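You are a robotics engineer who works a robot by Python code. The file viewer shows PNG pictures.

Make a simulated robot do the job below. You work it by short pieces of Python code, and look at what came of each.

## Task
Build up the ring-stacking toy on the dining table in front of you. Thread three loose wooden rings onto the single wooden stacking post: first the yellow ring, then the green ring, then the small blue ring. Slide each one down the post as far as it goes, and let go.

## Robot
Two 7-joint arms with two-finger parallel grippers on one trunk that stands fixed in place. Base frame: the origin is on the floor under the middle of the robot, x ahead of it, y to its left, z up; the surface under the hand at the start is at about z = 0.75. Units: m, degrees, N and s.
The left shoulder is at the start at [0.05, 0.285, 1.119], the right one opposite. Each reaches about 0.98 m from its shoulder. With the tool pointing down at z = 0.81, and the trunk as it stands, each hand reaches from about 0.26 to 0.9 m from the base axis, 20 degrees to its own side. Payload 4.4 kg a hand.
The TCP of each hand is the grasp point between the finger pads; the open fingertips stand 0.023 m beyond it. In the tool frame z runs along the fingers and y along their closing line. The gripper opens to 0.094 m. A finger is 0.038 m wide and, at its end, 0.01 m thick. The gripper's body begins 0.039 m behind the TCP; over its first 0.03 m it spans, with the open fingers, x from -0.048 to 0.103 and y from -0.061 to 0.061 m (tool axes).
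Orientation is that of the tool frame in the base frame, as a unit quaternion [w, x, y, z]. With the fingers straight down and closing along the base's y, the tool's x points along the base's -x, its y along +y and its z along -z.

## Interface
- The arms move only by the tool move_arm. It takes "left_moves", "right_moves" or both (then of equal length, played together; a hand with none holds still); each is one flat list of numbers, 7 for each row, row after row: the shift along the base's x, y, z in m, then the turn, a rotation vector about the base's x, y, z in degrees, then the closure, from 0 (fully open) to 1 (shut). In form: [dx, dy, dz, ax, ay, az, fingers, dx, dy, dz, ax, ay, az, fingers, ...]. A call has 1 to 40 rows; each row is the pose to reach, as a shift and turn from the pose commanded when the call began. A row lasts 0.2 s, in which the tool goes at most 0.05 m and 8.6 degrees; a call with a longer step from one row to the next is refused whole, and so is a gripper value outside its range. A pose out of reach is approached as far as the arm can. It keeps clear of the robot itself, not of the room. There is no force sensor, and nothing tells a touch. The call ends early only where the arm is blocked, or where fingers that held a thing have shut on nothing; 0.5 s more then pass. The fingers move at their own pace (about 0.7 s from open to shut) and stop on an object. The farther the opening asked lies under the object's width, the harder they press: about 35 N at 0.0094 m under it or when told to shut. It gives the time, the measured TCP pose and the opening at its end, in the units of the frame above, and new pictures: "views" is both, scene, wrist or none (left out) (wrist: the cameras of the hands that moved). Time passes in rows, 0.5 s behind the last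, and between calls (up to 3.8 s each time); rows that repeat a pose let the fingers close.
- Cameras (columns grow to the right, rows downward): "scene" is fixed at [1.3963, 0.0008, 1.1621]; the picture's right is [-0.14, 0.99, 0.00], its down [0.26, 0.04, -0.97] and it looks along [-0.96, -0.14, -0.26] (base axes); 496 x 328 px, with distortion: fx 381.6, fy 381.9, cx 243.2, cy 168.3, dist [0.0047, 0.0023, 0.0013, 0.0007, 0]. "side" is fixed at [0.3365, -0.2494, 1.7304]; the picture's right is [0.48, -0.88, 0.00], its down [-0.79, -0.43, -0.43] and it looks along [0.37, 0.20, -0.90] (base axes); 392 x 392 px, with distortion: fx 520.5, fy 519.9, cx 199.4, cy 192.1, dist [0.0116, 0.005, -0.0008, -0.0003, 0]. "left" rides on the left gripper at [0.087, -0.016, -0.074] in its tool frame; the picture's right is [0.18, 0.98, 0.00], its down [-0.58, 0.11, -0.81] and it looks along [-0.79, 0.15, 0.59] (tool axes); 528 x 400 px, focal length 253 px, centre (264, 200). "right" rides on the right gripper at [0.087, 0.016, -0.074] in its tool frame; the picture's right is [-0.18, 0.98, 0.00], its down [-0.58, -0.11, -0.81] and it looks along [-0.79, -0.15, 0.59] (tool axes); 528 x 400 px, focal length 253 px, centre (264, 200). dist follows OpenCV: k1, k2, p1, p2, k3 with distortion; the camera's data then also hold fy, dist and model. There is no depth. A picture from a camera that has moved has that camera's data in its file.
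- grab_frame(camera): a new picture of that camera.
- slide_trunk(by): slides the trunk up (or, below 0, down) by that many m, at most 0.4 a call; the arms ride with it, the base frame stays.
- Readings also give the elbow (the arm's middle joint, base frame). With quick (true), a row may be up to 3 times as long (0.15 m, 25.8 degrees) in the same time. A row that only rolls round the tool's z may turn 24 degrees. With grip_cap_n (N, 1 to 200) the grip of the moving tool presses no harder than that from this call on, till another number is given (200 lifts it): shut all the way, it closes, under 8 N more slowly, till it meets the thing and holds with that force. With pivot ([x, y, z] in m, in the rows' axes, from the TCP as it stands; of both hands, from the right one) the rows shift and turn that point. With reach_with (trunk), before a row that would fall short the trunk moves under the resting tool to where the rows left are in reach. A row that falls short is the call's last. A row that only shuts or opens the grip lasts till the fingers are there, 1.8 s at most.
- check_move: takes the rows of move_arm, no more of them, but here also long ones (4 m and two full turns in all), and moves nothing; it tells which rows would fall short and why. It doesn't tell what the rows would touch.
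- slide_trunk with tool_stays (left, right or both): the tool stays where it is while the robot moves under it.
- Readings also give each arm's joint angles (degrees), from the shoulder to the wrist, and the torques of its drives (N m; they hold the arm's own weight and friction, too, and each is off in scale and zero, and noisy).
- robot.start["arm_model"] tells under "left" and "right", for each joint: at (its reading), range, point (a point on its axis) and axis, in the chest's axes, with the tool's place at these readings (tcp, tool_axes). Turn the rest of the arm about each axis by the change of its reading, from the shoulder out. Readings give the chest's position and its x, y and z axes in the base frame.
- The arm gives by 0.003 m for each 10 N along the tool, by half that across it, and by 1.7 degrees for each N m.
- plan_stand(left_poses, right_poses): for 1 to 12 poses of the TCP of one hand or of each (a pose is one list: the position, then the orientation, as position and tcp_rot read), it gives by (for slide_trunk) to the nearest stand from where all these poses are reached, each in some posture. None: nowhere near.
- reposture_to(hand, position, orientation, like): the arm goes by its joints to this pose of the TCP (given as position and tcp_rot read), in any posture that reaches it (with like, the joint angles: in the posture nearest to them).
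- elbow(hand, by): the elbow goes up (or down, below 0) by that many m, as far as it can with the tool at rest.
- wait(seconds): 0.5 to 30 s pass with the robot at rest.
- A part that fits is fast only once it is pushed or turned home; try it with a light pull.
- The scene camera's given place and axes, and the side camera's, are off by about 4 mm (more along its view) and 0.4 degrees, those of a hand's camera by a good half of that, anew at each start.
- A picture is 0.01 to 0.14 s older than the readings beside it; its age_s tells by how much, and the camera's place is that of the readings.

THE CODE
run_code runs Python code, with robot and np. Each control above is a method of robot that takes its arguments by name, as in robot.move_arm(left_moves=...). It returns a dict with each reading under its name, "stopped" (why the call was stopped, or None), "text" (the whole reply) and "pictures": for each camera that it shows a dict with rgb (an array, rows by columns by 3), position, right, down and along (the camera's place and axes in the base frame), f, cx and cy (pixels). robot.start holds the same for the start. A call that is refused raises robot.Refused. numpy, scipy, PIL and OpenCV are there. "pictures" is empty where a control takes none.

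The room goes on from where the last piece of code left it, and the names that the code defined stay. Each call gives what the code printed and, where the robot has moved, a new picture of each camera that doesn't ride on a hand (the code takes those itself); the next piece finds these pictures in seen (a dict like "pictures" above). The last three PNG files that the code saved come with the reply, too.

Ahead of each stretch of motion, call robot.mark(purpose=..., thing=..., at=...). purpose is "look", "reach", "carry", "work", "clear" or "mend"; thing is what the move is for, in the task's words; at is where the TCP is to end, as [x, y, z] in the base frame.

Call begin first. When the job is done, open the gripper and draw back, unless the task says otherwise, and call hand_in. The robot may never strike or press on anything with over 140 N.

Request:
begin()

```text
The code runs in /workdir/runs/start0.
time: 0.0
left_position: [0.5992, 0.1666, 1.1829]
left_tcp_rot: [-0.001, -0.001, 1.0, 0.001]
left_gripper_width: 0.0941
left_joint angles: [97.0, 30.1, -68.1, 90.6, -83.0, 115.2, -116.7]
left_joint torques: [30.15, -2.03, 10.71, -1.32, -0.4, -0.14, -0.07]
left_elbow: [0.4162, 0.482, 1.1701]
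right_position: [0.5834, -0.4324, 1.1513]
right_tcp_rot: [0.0, 0.0, 1.0, 0.0]
right_gripper_width: 0.0938
right_joint angles: [93.9, 58.7, -67.9, 94.4, -85.7, 115.2, -142.9]
right_joint torques: [22.43, -0.19, 10.76, -2.92, 0.21, 0.06, 0.24]
right_elbow: [0.2825, -0.6335, 1.1439]
trunk travel left (down, up): [-0.198, 0.366]
chest position: [-0.0005, 0.0002, 1.1179]
chest axes: [[1.0, 0.0, 0.0], [0.0, 1.0, 0.0], [0.0, 0.0, 1.0]]
at 0 s; pictures: scene, side
```

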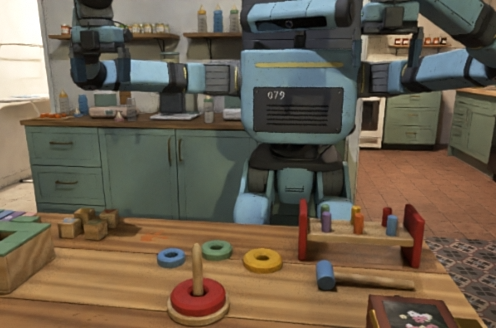

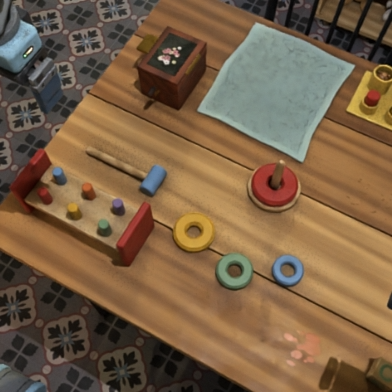

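```python
from PIL import Image
import cv2
print(robot.start.keys())
print(robot.start['arm_model'])
P={}
for c in ['scene','side','left','right']:
    r=robot.grab_frame(camera=c)
    p=r['pictures'][c]; P[c]=p
    print(c,{k:v for k,v in p.items() if k!='rgb'})
def sv(p,name,s=2,box=None):
    im=Image.fromarray(p['rgb'] if isinstance(p,dict) else p)
    if box: im=im.crop(box)
    im.resize((int(im.width*s),int(im.height*s)),Image.BICUBIC).save(name)
sv(P['left'],'l.png');sv(P['right'],'r.png');sv(P['side'],'s.png',6,(160,145,320,305))
```

```text
dict_keys(['stopped', 'text', 'time', 'left_position', 'left_tcp_rot', 'left_gripper_width', 'left_joint angles', 'left_joint torques', 'left_elbow', 'right_position', 'right_tcp_rot', 'right_gripper_width', 'right_joint angles', 'right_joint torques', 'right_elbow', 'trunk travel left (down, up)', 'chest position', 'chest axes', 'pictures', 'arm_model'])
{'left': {'at': [97.01, 30.11, -68.14, 90.62, -83.01, 115.16, -116.75], 'range': [[-66.0, 170.0], [-23.0, 147.0], [-147.0, 147.0], [2.0, 144.0], [-164.0, 164.0], [-115.0, 115.0], [-172.0, 172.0]], 'point': [[0.05, 0.2094, 0.0], [0.05, 0.285, 0.0], [0.1582, 0.3482, 0.0133], [0.4189, 0.4797, 0.0528], [0.4884, 0.3861, 0.1095], [0.5992, 0.1662, 0.2251], [0.5992, 0.1662, 0.1701]], 'axis': [[0.0, -1.0, 0.0], [-0.122, 0.0, 0.9925], [-0.8586, -0.5017, -0.1055], [0.2986, -0.3221, -0.8984], [-0.4075, 0.8082, -0.4252], [0.8929, 0.4502, -0.0001], [0.0, 0.0001, 1.0]], 'slides': [False, False, False, False, False, False, False], 'tcp': [0.5992, 0.1662, 0.0631], 'tool_axes': [[-1.0, -0.0001, 0.0], [-0.0001, 1.0, -0.0001], [0.0, -0.0001, -1.0]]}, 'right': {'at': [93.88, 58.71, -67.88, 94.44, -85.68, 115.16, -142.92], 'range': [[-66.0, 170.0], [-23.0, 147.0], [-147.0, 147.0], [2.0, 144.0],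 [-164.0, 164.0], [-115.0, 115.0], [-172.0, 172.0]], 'point': [[0.05, -0.2094, 0.0], [0.05, -0.285, 0.0], [0.1153, -0.3927, 0.0044], [0.2829, -0.6343, 0.0233], [0.3869, -0.5807, 0.0791], [0.5832, -0.4322, 0.1948], [0.5832, -0.4322, 0.1398]], 'axis': [[0.0, -1.0, 0.0], [0.0676, 0.0, -0.9977], [0.5182, -0.8545, 0.0351], [-0.3837, -0.1956, 0.9025], [0.722, 0.5459, 0.4252], [-0.6031, 0.7977, 0.0], [0.0, 0.0, -1.0]], 'slides': [False, False, False, False, False, False, False], 'tcp': [0.5832, -0.4322, 0.0328], 'tool_axes': [[-1.0, -0.0002, 0.0], [-0.0002, 1.0, 0.0], [0.0, 0.0, -1.0]]}}
scene {'position': array([1.3963e+00, 8.0000e-04, 1.1621e+00]), 'right': array([-0.14  ,  0.9902,  0.    ]), 'down': array([ 0.2586,  0.0366, -0.9653]), 'along': array([-0.9558, -0.1352, -0.2611]), 'f': 381.6, 'cx': 243.2, 'cy': 168.3, 'fy': 381.9, 'dist': array([0.0047, 0.0023, 0.0013, 0.0007, 0.    ]), 'model': 'radial', 'age_s': 0.094}
side {'position': array([ 0.3365, -0.2494,  1.7304]), 'right': array([ 0.4785, -0.8781,  0.    ]), 'down': array([-0.7942, -0.4328, -0.4266]), 'along': array([ 0.3746,  0.2041, -0.9044]), 'f': 520.5, 'cx': 199.4, 'cy': 192.1, 'fy': 519.9, 'dist': array([ 0.0116,  0.005 , -0.0008, -0.0003,  0.    ]), 'model': 'radial', 'age_s': 0.085}
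left {'position': array([0.5116, 0.1494, 1.2567]), 'right': array([-0.1849,  0.9828, -0.0013]), 'down': array([0.5799, 0.1101, 0.8072]), 'along': array([ 0.7935,  0.1486, -0.5903]), 'f': 252.6, 'cx': 264.0, 'cy': 200.0, 'age_s': 0.049}
right {'position': array([ 0.4964, -0.4155,  1.2251]), 'right': array([ 1.841e-01,  9.829e-01, -8.000e-04]), 'down': array([ 0.5819, -0.1084,  0.806 ]), 'along': array([ 0.7922, -0.1489, -0.5919]), 'f': 252.6, 'cx': 264.0, 'cy': 200.0, 'age_s': 0.044}
at 0 s; pictures: l.png, r.png, s.png
```

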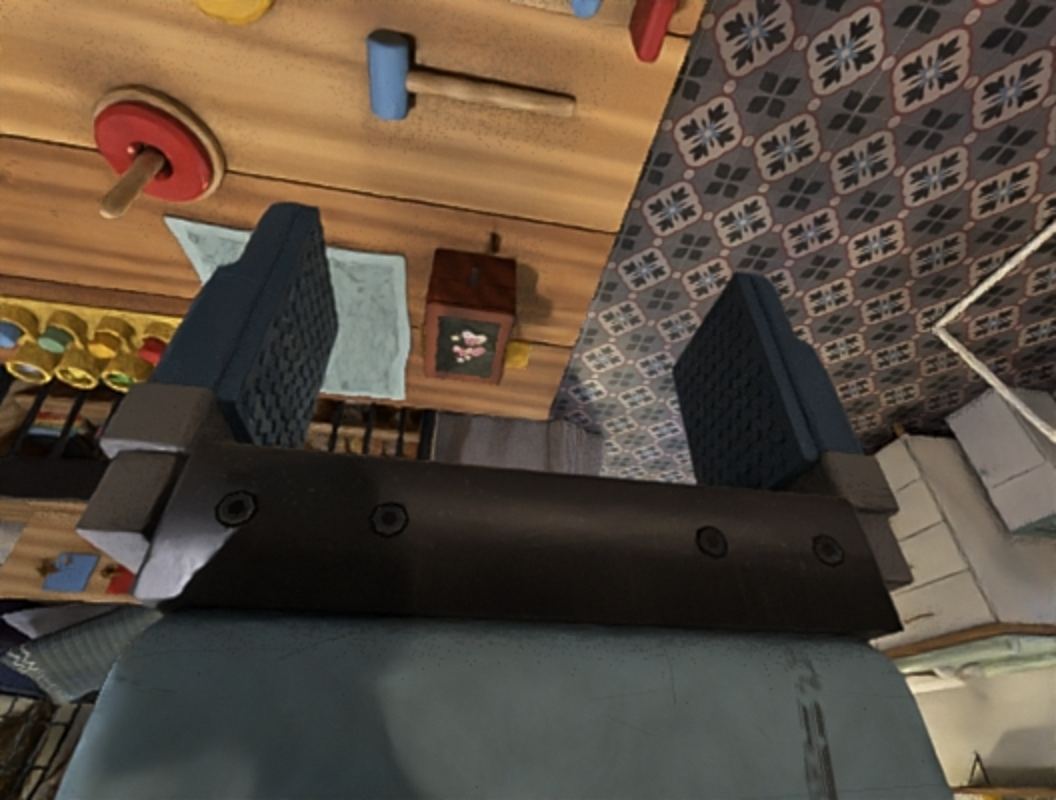

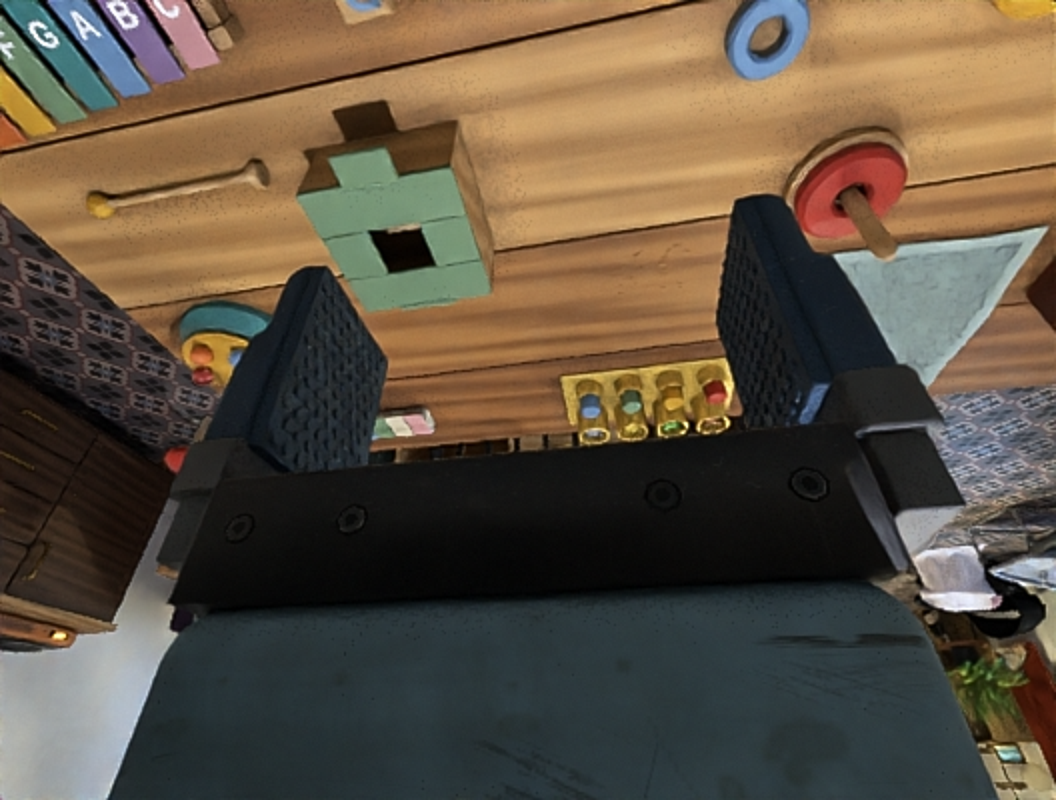

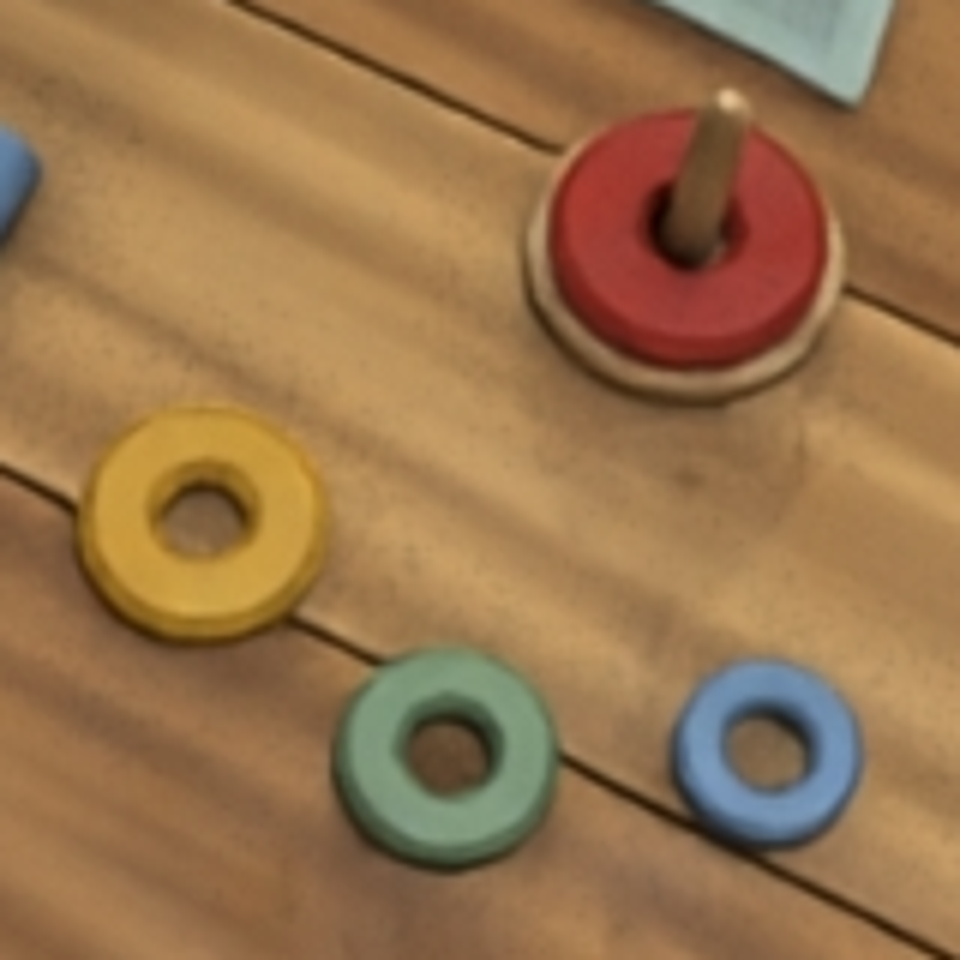

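```python
sv(P['scene'],'a.png',8,(150,232,290,328));sv(P['left'],'l.png',10,(35,30,125,120));sv(P['right'],'r.png',8,(350,0,475,140))
```

```text
at 0 s; pictures: a.png, l.png, r.png
```

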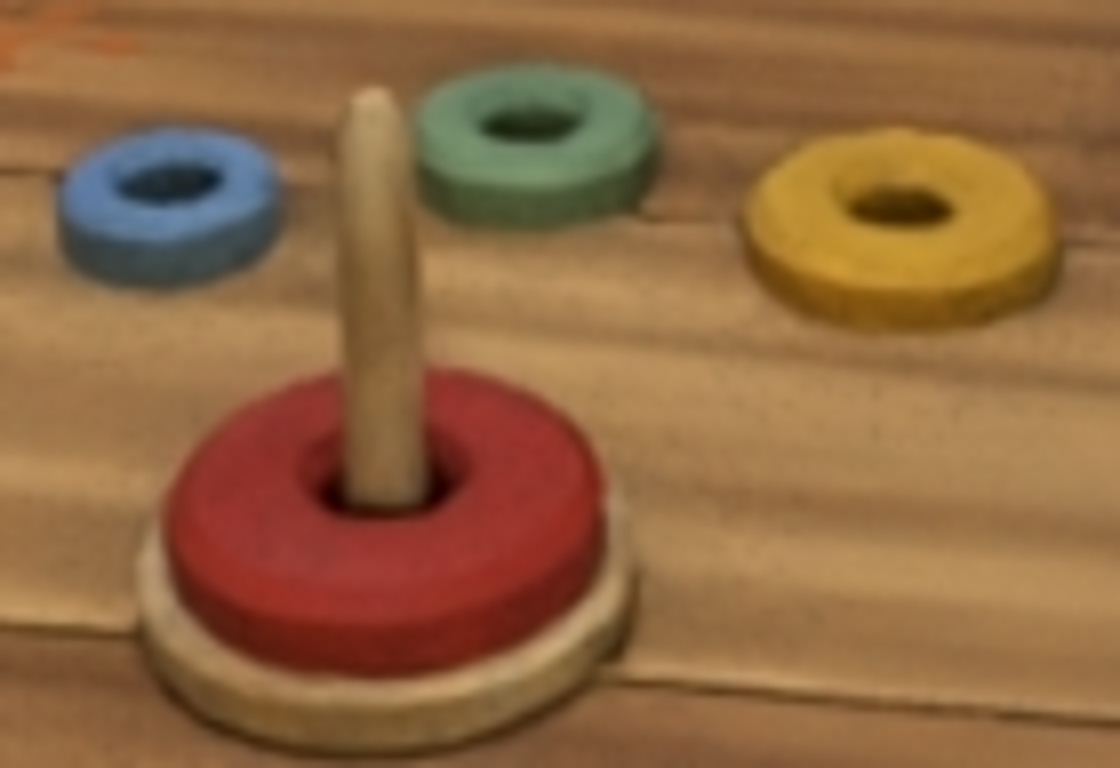

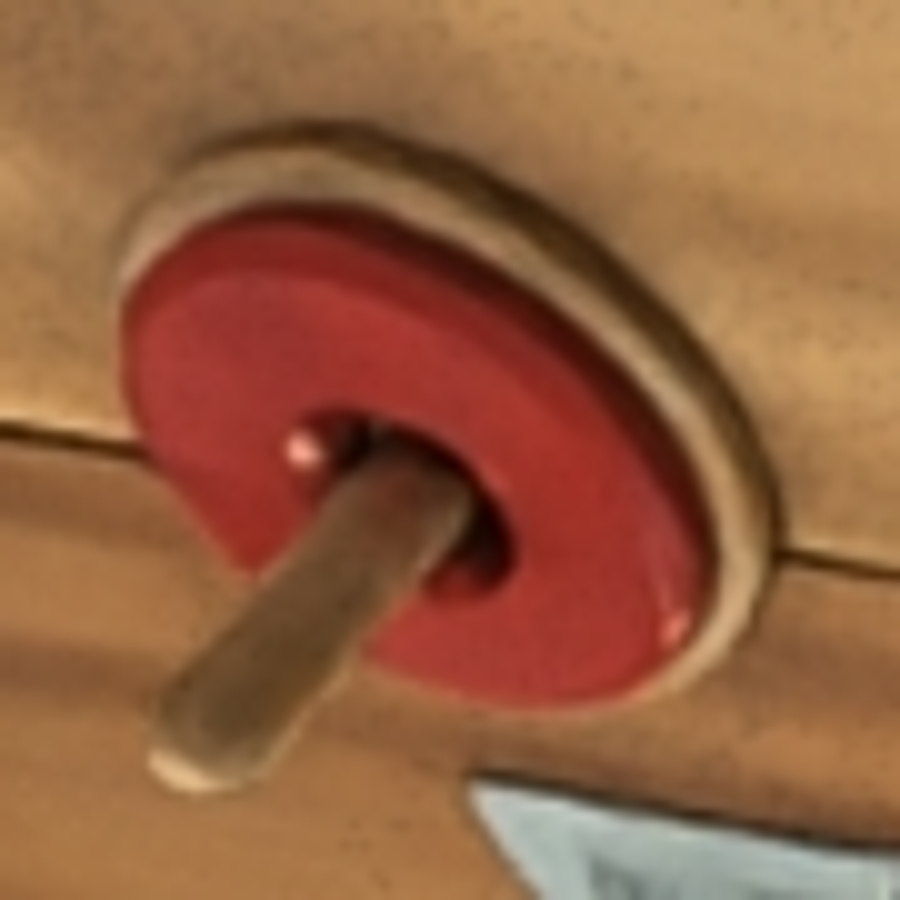

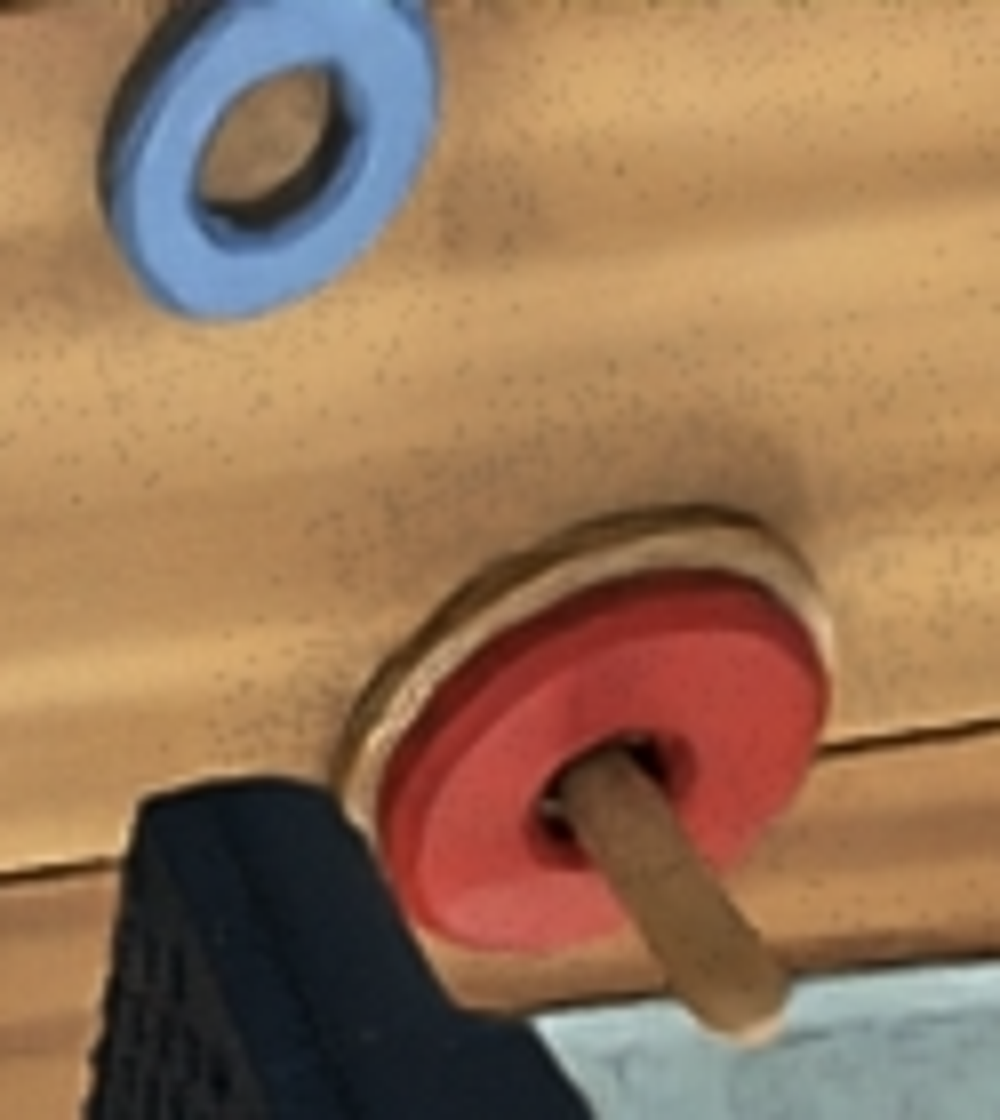

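```python
from scipy.optimize import least_squares
from scipy.spatial.transform import Rotation as Rot
def proj(p,X):
    X=np.atleast_2d(X)-p['position']
    z=X@p['along']; x=X@p['right']/z; y=X@p['down']/z
    if 'dist' in p:
        k1,k2,p1,p2,k3=p['dist']; r2=x*x+y*y; g=1+k1*r2+k2*r2*r2
        x,y=x*g+2*p1*x*y+p2*(r2+2*x*x), y*g+p1*(r2+2*y*y)+2*p2*x*y
    return np.c_[p['f']*x+p['cx'],p.get('fy',p['f'])*y+p['cy']]
def ray(p,u,v):
    x=(u-p['cx'])/p['f'];y=(v-p['cy'])/p.get('fy',p['f'])
    if 'dist' in p:
        x,y=cv2.undistortPoints(np.array([[[x,y]]],float),np.eye(3),np.array(p['dist']))[0,0]
    d=p['along']+x*p['right']+y*p['down'];return d/np.linalg.norm(d)
def onz(p,u,v,z):
    d=ray(p,u,v);return p['position']+d*(z-p['position'][2])/d[2]
def tri(obs):
    A=np.zeros((3,3));b=np.zeros(3)
    for p,u,v in obs:
        d=ray(p,u,v);M=np.eye(3)-np.outer(d,d);A+=M;b+=M@p['position']
    X=np.linalg.solve(A,b)
    return X.round(4),[ (proj(p,X)[0]-[u,v]).round(1) for p,u,v in obs]
sc=lambda x,y:(P['scene'],150+x/8,232+y/8)
si=lambda x,y:(P['side'],160+x/6,145+y/6)
le=lambda x,y:(P['left'],35+x/10,30+y/10)
ri=lambda x,y:(P['right'],350+x/8,y/8)
print('tip',tri([sc(372,95),si(731,100),le(185,765),ri(752,1025)]))
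print('tip hands',tri([le(185,765),ri(752,1025)]))
print('red',tri([sc(384,467),si(692,222),le(405,500),ri(610,800)]))
print('red hands',tri([le(405,500),ri(610,800)]))
print('blue',tri([sc(170,175),si(768,742),ri(280,155)]))
print('green',tri([sc(535,115),si(449,744)]))
print('yellow',tri([sc(897,195),si(205,510)]))
for n,a,b in [('y',(80,520),(330,520)),('g',(335,755),(560,755)),('b',(675,750),(862,750)),('yh',(153,515),(255,515)),('r',(550,235),(830,235)),('base',(525,260),(847,260))]:
    A=onz(*si(*a),.765);B=onz(*si(*b),.765);print(n,np.linalg.norm(A-B),(A+B)/2)
```

```text
tip (array([ 0.8258, -0.1605,  0.8698]), [array([-0.7,  0.9]), array([ 0.5, -1.4]), array([-1.4, -2.6]), array([1.7, 0.6])])
tip hands (array([ 0.8297, -0.161 ,  0.8674]), [array([ 0.1, -1.5]), array([-0.1,  1.5])])
red (array([ 0.8264, -0.1599,  0.7832]), [array([-0.3,  0.1]), array([ 0.7, -1.6]), array([-0.5, -2.1]), array([0.5, 0.1])])
red hands (array([ 0.8288, -0.1601,  0.7829]), [array([ 0. , -1.1]), array([-0.1,  1.1])])
blue (array([ 0.676 , -0.2587,  0.7676]), [array([-0.2,  0. ]), array([ 0.6, -0.8]), array([ 0.5, -1.6])])
green (array([ 0.625 , -0.1689,  0.7664]), [array([-0.2, -0. ]), array([-0.2, -0.1])])
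yellow (array([ 0.6578, -0.0627,  0.7668]), [array([ 0., -0.]), array([0.1, 0. ])])
y 0.08249110623284715 [ 0.65526229 -0.06393453  0.765     ]
g 0.07177260291889714 [ 0.62209325 -0.17050291  0.765     ]
b 0.059653085802880194 [ 0.67259379 -0.25969894  0.765     ]
yh 0.03368146218506448 [ 0.65664912 -0.06279211  0.765     ]
r 0.09634501417816269 [ 0.82698133 -0.15996557  0.765     ]
base 0.11037875439143016 [ 0.81764866 -0.16281456  0.765     ]
at 0 s; pictures: none, as the robot has not moved
```

```python
def gam(p,g=0.5): return (255*(p['rgb']/255.)**g).astype(np.uint8)
sv(gam(P['right']),'a.png',6,(70,120,220,320));sv(gam(P['right']),'b.png',5,(340,85,500,305))
sv(gam(P['scene'],.7),'c.png',6,(50,0,200,100))
def toolcam(p,pos,q):
    R=Rot.from_quat([q[1],q[2],q[3],q[0]]).as_matrix()
    t=dict(p);t['position']=R.T@(p['position']-np.array(pos))
    for k in('right','down','along'):t[k]=R.T@p[k]
    return t
TC=toolcam(P['right'],robot.start['right_position'],robot.start['right_tcp_rot'])
print({k:v for k,v in TC.items() if k!='rgb'})
```

```text
{'position': array([ 0.087 ,  0.0169, -0.0738]), 'right': array([-1.841e-01,  9.829e-01,  8.000e-04]), 'down': array([-0.5819, -0.1084, -0.806 ]), 'along': array([-0.7922, -0.1489,  0.5919]), 'f': 252.6, 'cx': 264.0, 'cy': 200.0, 'age_s': 0.044}
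at 0 s; pictures: a.png, b.png, c.png
```

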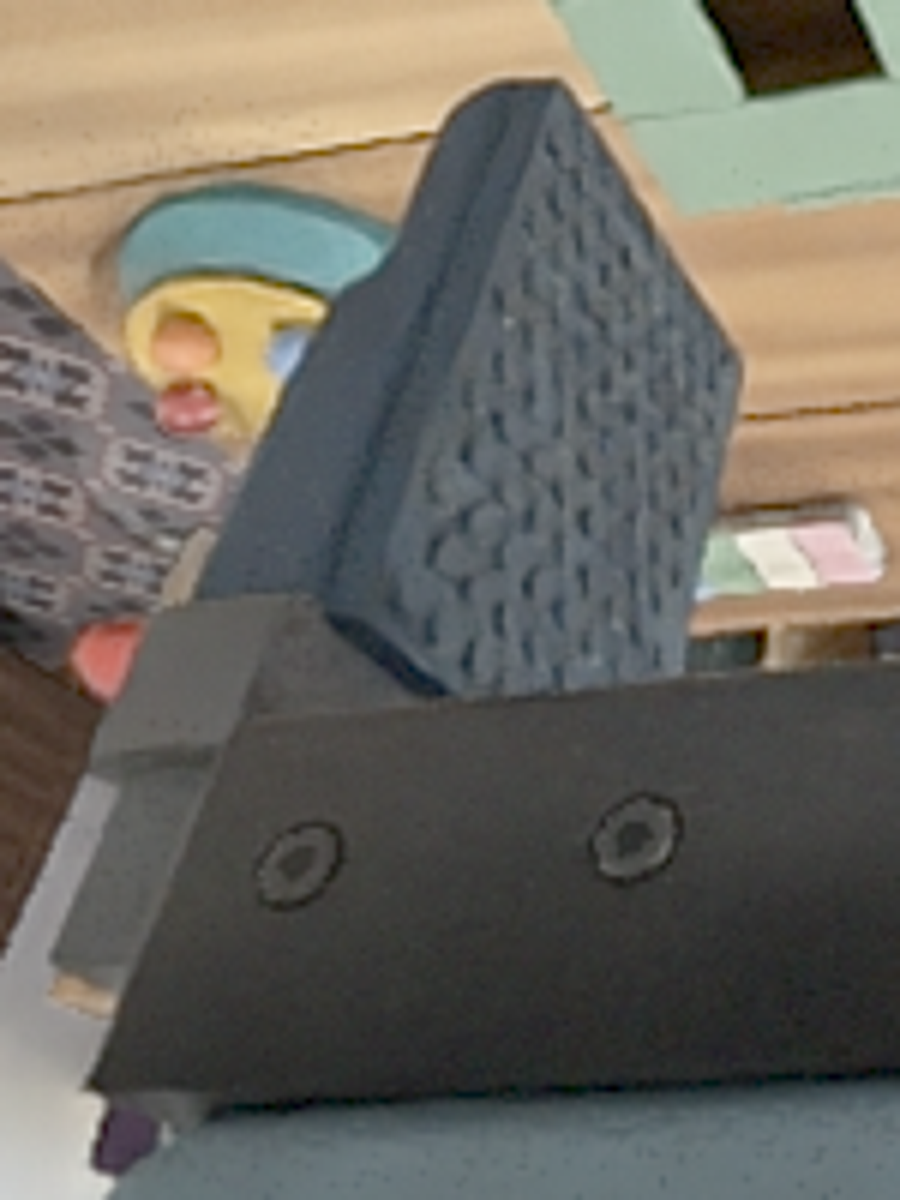

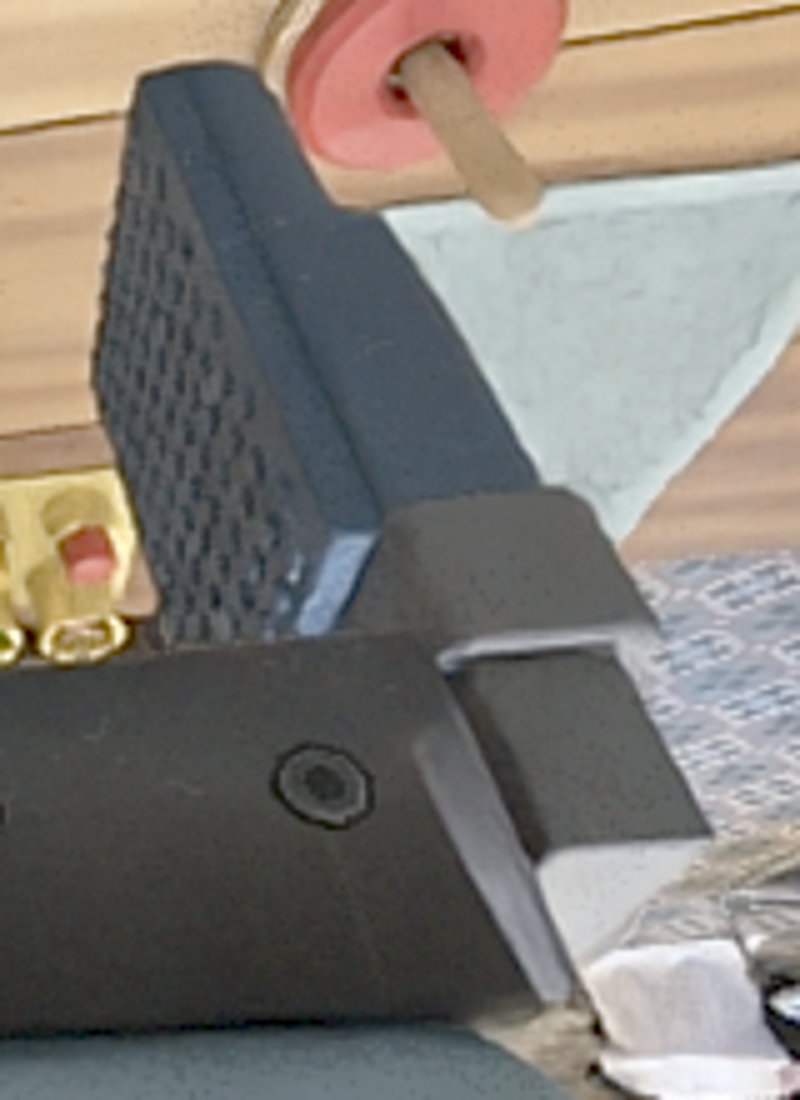

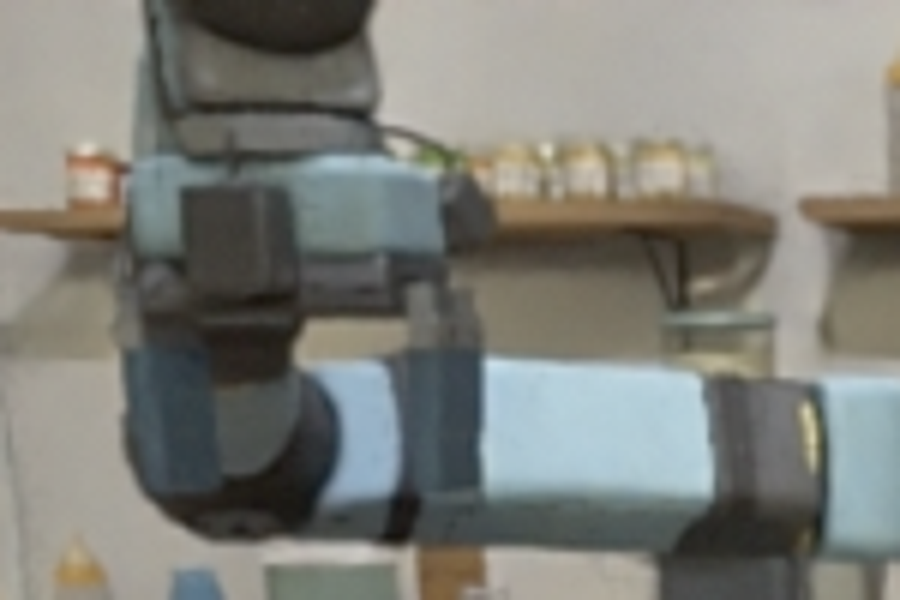

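```python
def onpl(p,u,v,ax,val):
    d=ray(p,u,v);return (p['position']+d*(val-p['position'][ax])/d[ax]).round(4)
for x,y in [(560,85),(742,365),(385,560),(395,630),(685,670)]:
    print('L',onpl(TC,70+x/6,120+y/6,1,-0.047))
for x,y in [(138,80),(92,385),(330,535),(165,650)]:
    print('R',onpl(TC,340+x/5,85+y/5,1,0.047))
for z in(-0.039,-0.035,-0.03):
  print('rail',onpl(TC,70+240/6,120+720/6,2,z),onpl(TC,340+410/5,85+632/5,2,z))
# connector in scene view: plane base x=0.5834+0.048
for x,y in [(185,185),(270,185),(185,297),(272,297)]:
    X=onpl(P['scene'],50+x/6,y/6,0,0.5834+0.048);print('conn y,z tool',X[1]+0.4324,1.1513-X[2])
for x,y,xx in [(165,495,.019),(450,492,.019),(130,160,.03),(380,160,.03),(380,255,.03),(380,310,.025),(130,255,.03)]:
    X=onpl(P['scene'],50+x/6,y/6,0,0.5834+xx);print('y,z tool',X[1]+0.4324,1.1513-X[2])
# bench
print('bench top',tri([(P['scene'],303,201),(P['side'],118,246)]),tri([(P['scene'],303,213),(P['side'],147,203)]))
print(onz(P['side'],126,265,.75),onz(P['side'],154,226,.75))
sv(gam(P['scene'],.7),'c.png',6,(340,0,496,100));sv(P['scene'],'a.png',6,(280,180,440,300));sv(P['side'],'b.png',5,(0,130,220,290))
```

```text
L [ 0.0163 -0.047   0.0262]
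L [-0.0205 -0.047   0.0269]
L [ 0.0165 -0.047  -0.0206]
L [ 0.0136 -0.047  -0.0241]
L [-0.022  -0.047  -0.0075]
R [0.0221 0.047  0.0183]
R [-0.0122  0.047   0.0177]
R [ 0.0221  0.047  -0.0281]
R [-0.0145  0.047  -0.0128]
rail [ 0.0291 -0.0405 -0.039 ] [ 0.0286  0.0458 -0.039 ]
rail [ 0.0224 -0.0471 -0.035 ] [ 0.0219  0.0491 -0.035 ]
rail [ 0.0141 -0.0554 -0.03  ] [ 0.0135  0.0532 -0.03  ]
conn y,z tool -0.007400000000000018 -0.07780000000000009
conn y,z tool 0.0232 -0.0774999999999999
conn y,z tool -0.011699999999999988 -0.04170000000000007
conn y,z tool 0.020000000000000018 -0.04160000000000008
y,z tool -0.044499999999999984 0.025800000000000045
y,z tool 0.06490000000000001 0.02410000000000001
y,z tool -0.037099999999999966 -0.0878000000000001
y,z tool 0.054300000000000015 -0.08660000000000001
y,z tool 0.0514 -0.05590000000000006
y,z tool 0.04720000000000002 -0.038000000000000034
y,z tool -0.04099999999999998 -0.056599999999999984
bench top (array([0.5375, 0.023 , 0.8537]), [array([ 0.6, -0.2]), array([0.8, 0.4])]) (array([0.6316, 0.0204, 0.8603]), [array([ 0.1, -0. ]), array([0.1, 0. ])])
[0.53558692 0.02228258 0.75      ] [0.63210765 0.01610761 0.75      ]
at 0 s; pictures: c.png, a.png, b.png
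```

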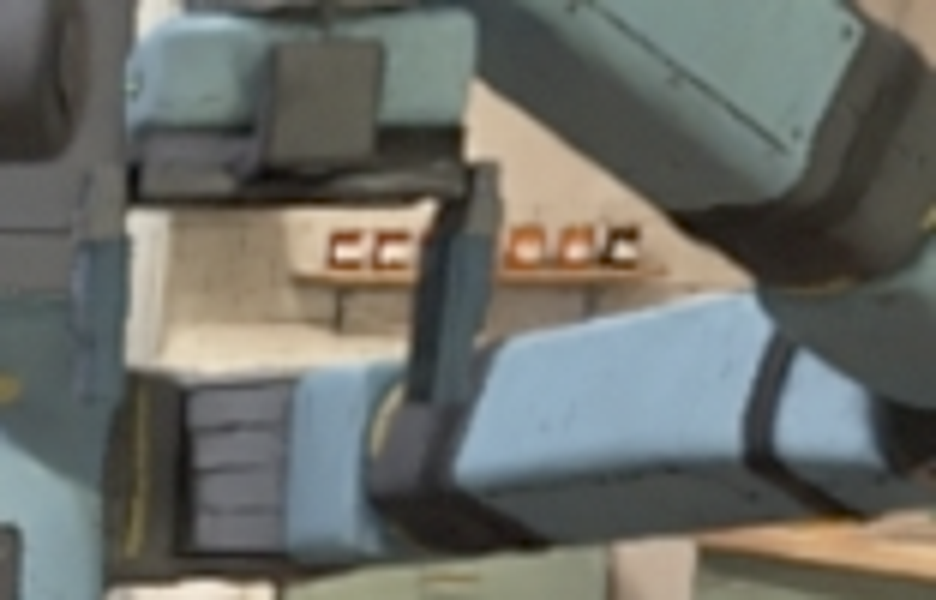

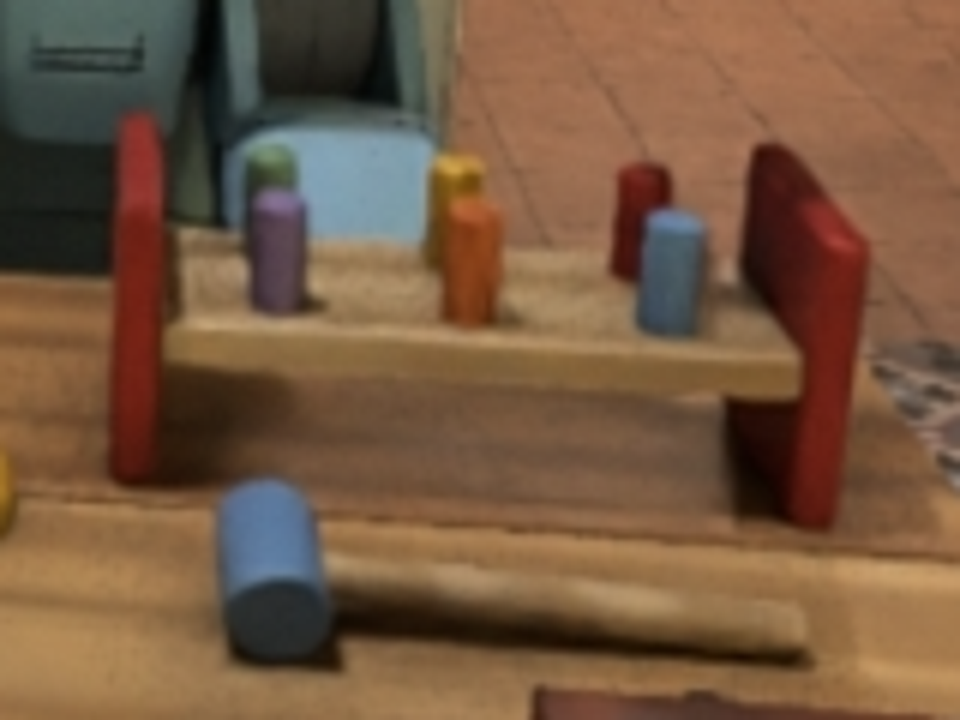

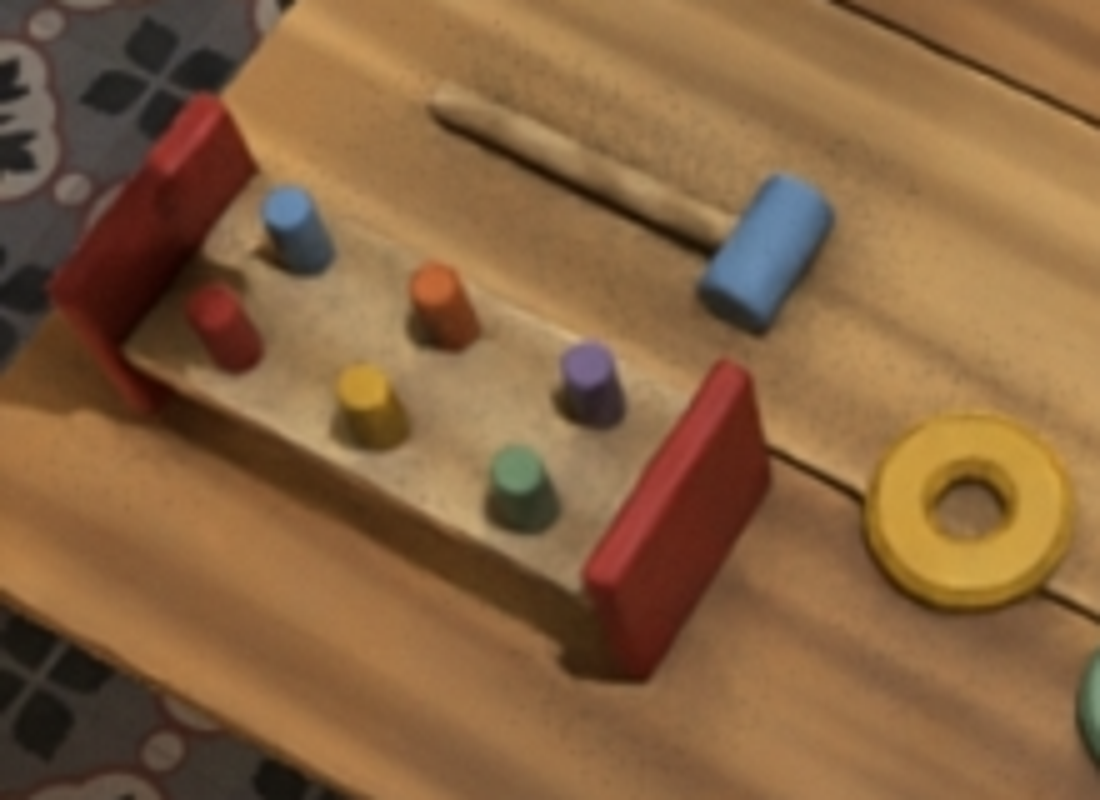

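```python
TH=np.radians(50);PS=np.radians(15)
def Rg(th,ps):
    z=np.array([np.sin(th)*np.cos(ps),np.sin(th)*np.sin(ps),-np.cos(th)])
    x=np.array([np.cos(th)*np.cos(ps),np.cos(th)*np.sin(ps),np.sin(th)])
    return Rot.from_matrix(np.c_[x,np.cross(z,x),z])
R1=Rg(TH,PS);R0=Rot.from_quat([0,1,0,0])
K=np.array([-0.019,0,0.023])
def wq(R): q=R.as_quat();return [q[3],q[0],q[1],q[2]]
def fromq(q): return Rot.from_quat([q[1],q[2],q[3],q[0]])
def tcpK(X): return np.array(X)-R1.apply(K)
cmd_p=np.array(robot.start['right_position'],float);cmd_R=R0
def mkrows(poses):
    rows=[];pp,pR=cmd_p,cmd_R;m=[0,0]
    for p,R,g in poses:
        m=[max(m[0],np.linalg.norm(p-pp)),max(m[1],np.degrees((R*pR.inv()).magnitude()))];pp,pR=p,R
        rows+=list(p-cmd_p)+list((R*cmd_R.inv()).as_rotvec(degrees=True))+[g]
    print('rows',len(poses),'max step',np.round(m,3))
    return [float(v) for v in rows]
def prof(n,a=3,b=3):
    v=np.array([min(1,(i+.7)/a,(n-i-.3)/b) for i in range(n)]);return np.cumsum(v)/v.sum()
def bez(pts,s):
    pts=[np.array(p,float) for p in pts]
    t=np.linspace(0,1,400)[:,None];Q=[np.tile(p,(400,1)) for p in pts]
    while len(Q)>1:Q=[(1-t)*a+t*b for a,b in zip(Q,Q[1:])]
    Q=Q[0];L=np.r_[0,np.cumsum(np.linalg.norm(np.diff(Q,axis=0),axis=1))];L/=L[-1]
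    return np.c_[[np.interp(s,L,Q[:,i]) for i in range(3)]].T
Y=np.array([.658,-.063]);G=np.array([.625,-.169]);B=np.array([.676,-.259]);PO=np.array([.827,-.160])
pre=tcpK([*Y,0.81])
s=prof(24,2.5,3)
pts=bez([cmd_p,cmd_p+[0.02,0.12,-0.03],pre+[0,-0.04,0.15],pre],s)
ax=np.array([np.sin(PS),-np.cos(PS),0])
poses=[(p,Rot.from_rotvec(ax*TH*t)*Rot.from_rotvec([0,0,(PS-np.pi)*t])*R0,0.) for p,t in zip(pts,s)]
print(np.degrees((poses[-1][1]*R1.inv()).magnitude()),pre)
rows=mkrows(poses)
print(robot.check_move(right_moves=rows)['text'])
ext=[(tcpK(x),R1,0.) for x in([*Y,.7525],[*Y,.89],[*PO,.89],[*PO,.785],[*G,.85],[*G,.7525],[*B,.8],[*B,.7525])]
print(robot.check_move(right_moves=mkrows(poses+ext))['text'])
print(pts.round(3))
```

```text
1.7128964642256542e-14 [ 0.65277815 -0.06439919  0.83933896]
rows 24 max step [0.023 7.959]
every row is in reach
rows 32 max step [0.212 7.959]
every row is in reach
[[ 0.584 -0.426  1.15 ]
 [ 0.587 -0.411  1.145]
 [ 0.591 -0.389  1.138]
 [ 0.595 -0.368  1.129]
 [ 0.599 -0.347  1.12 ]
 [ 0.603 -0.327  1.109]
 [ 0.607 -0.306  1.098]
 [ 0.611 -0.287  1.087]
 [ 0.616 -0.267  1.075]
 [ 0.619 -0.248  1.062]
 [ 0.623 -0.229  1.049]
 [ 0.627 -0.211  1.035]
 [ 0.631 -0.193  1.02 ]
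 [ 0.634 -0.176  1.005]
 [ 0.638 -0.159  0.989]
 [ 0.641 -0.143  0.972]
 [ 0.644 -0.128  0.955]
 [ 0.646 -0.114  0.936]
 [ 0.649 -0.1    0.917]
 [ 0.65  -0.088  0.897]
 [ 0.652 -0.078  0.877]
 [ 0.653 -0.07   0.857]
 [ 0.653 -0.066  0.845]
 [ 0.653 -0.064  0.839]]
at 0 s; pictures: scene, side
```

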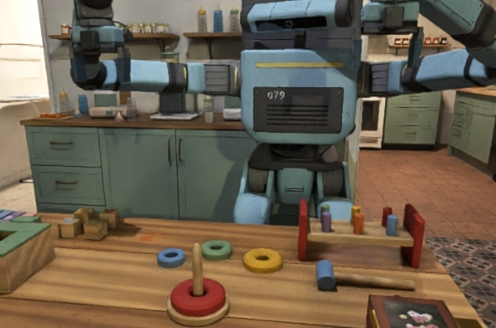

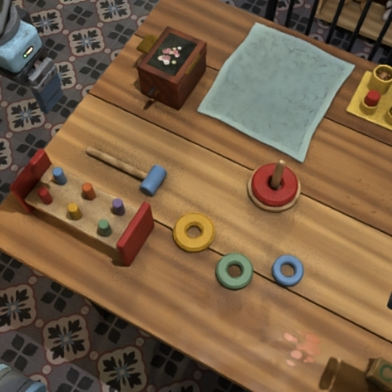

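```python
LOG=[]
def go(poses,**kw):
    global cmd_p,cmd_R
    r=robot.move_arm(right_moves=mkrows(poses),views='both',**kw)
    cmd_p,cmd_R=np.array(poses[-1][0]),poses[-1][1]
    LOG.append(r)
    print('stopped',r['stopped'],'t',r['time'],'pos',r['right_position'],'err',(np.array(r['right_position'])-cmd_p).round(4),'rot err',(fromq(r['right_tcp_rot'])*cmd_R.inv()).as_rotvec(degrees=True).round(2),'w',r['right_gripper_width'])
    print(r['right_joint angles'],r['right_joint torques'],r['right_elbow'],r['chest position'],list(r['pictures']))
    return r
robot.mark(purpose='reach',thing='yellow ring',at=[float(v) for v in tcpK([*Y,.7525])])
r=go(poses)
sv(r['pictures']['right'],'r.png')
```

```text
rows 24 max step [0.023 7.959]
stopped None t 5.2 pos [0.6531, -0.0664, 0.8409] err [ 0.0003 -0.002   0.0016] rot err [ 0.06 -0.12 -0.14] w 0.0938
[57.4, 27.8, -74.1, 102.1, -160.4, 67.0, 61.1] [25.69, 1.53, 11.05, 3.47, -0.68, -0.35, 0.28] [0.3748, -0.4675, 0.9199] [-0.0005, 0.0002, 1.1174] ['scene', 'right']
at 5 s; pictures: scene, side, r.png
```

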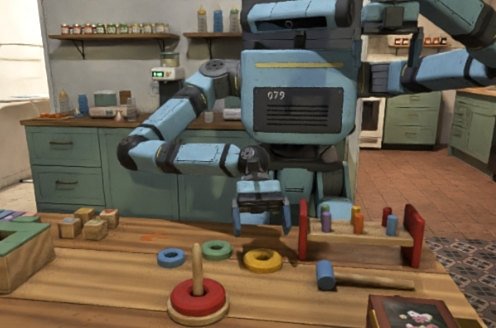

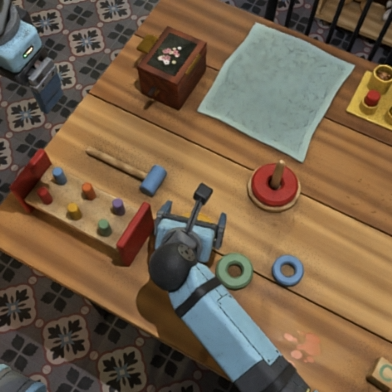

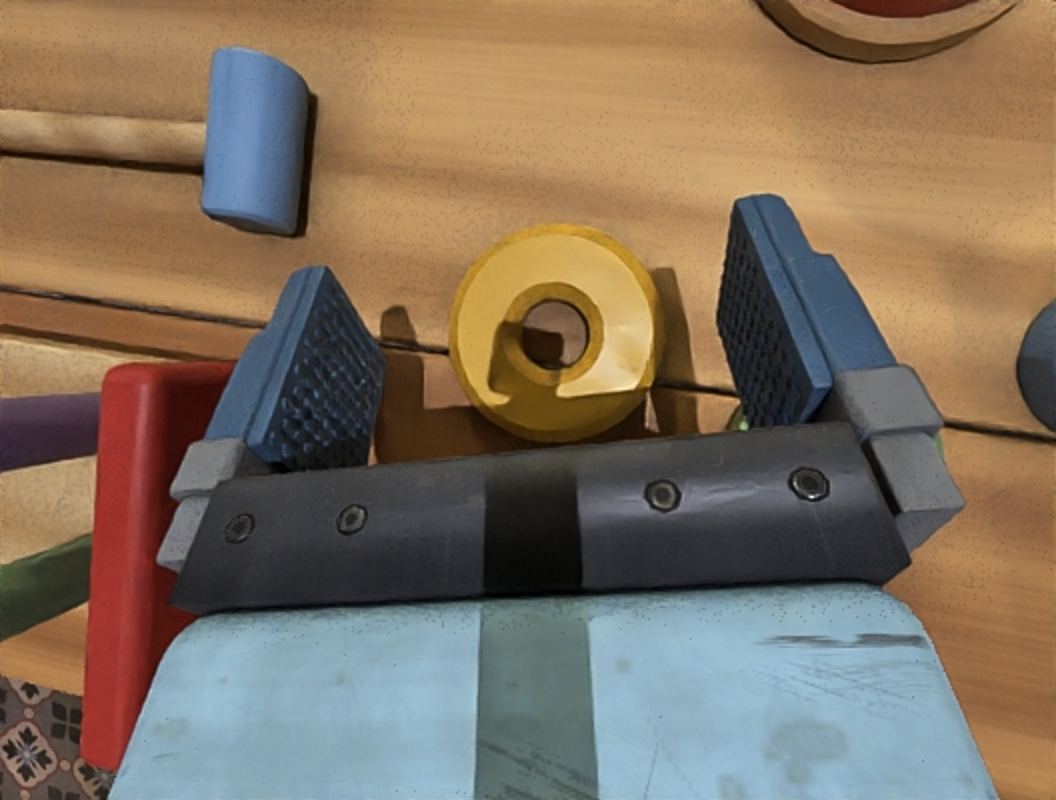

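```python
def snap():
    out={}
    for c in ['scene','side','left','right']:
        r=robot.grab_frame(camera=c);out[c]=r['pictures'][c]
    out['r']=r
    return out
S1=snap();print(S1['r']['text']); print(S1['r'].keys())
print(S1['right']['position'],LOG[-1]['pictures']['right']['position'])
sv(gam(S1['right'],.7),'a.png',7,(80,120,220,280));sv(gam(S1['right'],.7),'b.png',6,(315,85,495,275))
sv(gam(S1['scene'],.7),'c.png',10,(215,175,315,285))
```

```text
taken
dict_keys(['stopped', 'text', 'taken', 'pictures'])
[ 0.6571 -0.0816  0.9552] [ 0.6571 -0.0816  0.9552]
at 5 s; pictures: a.png, b.png, c.png
```

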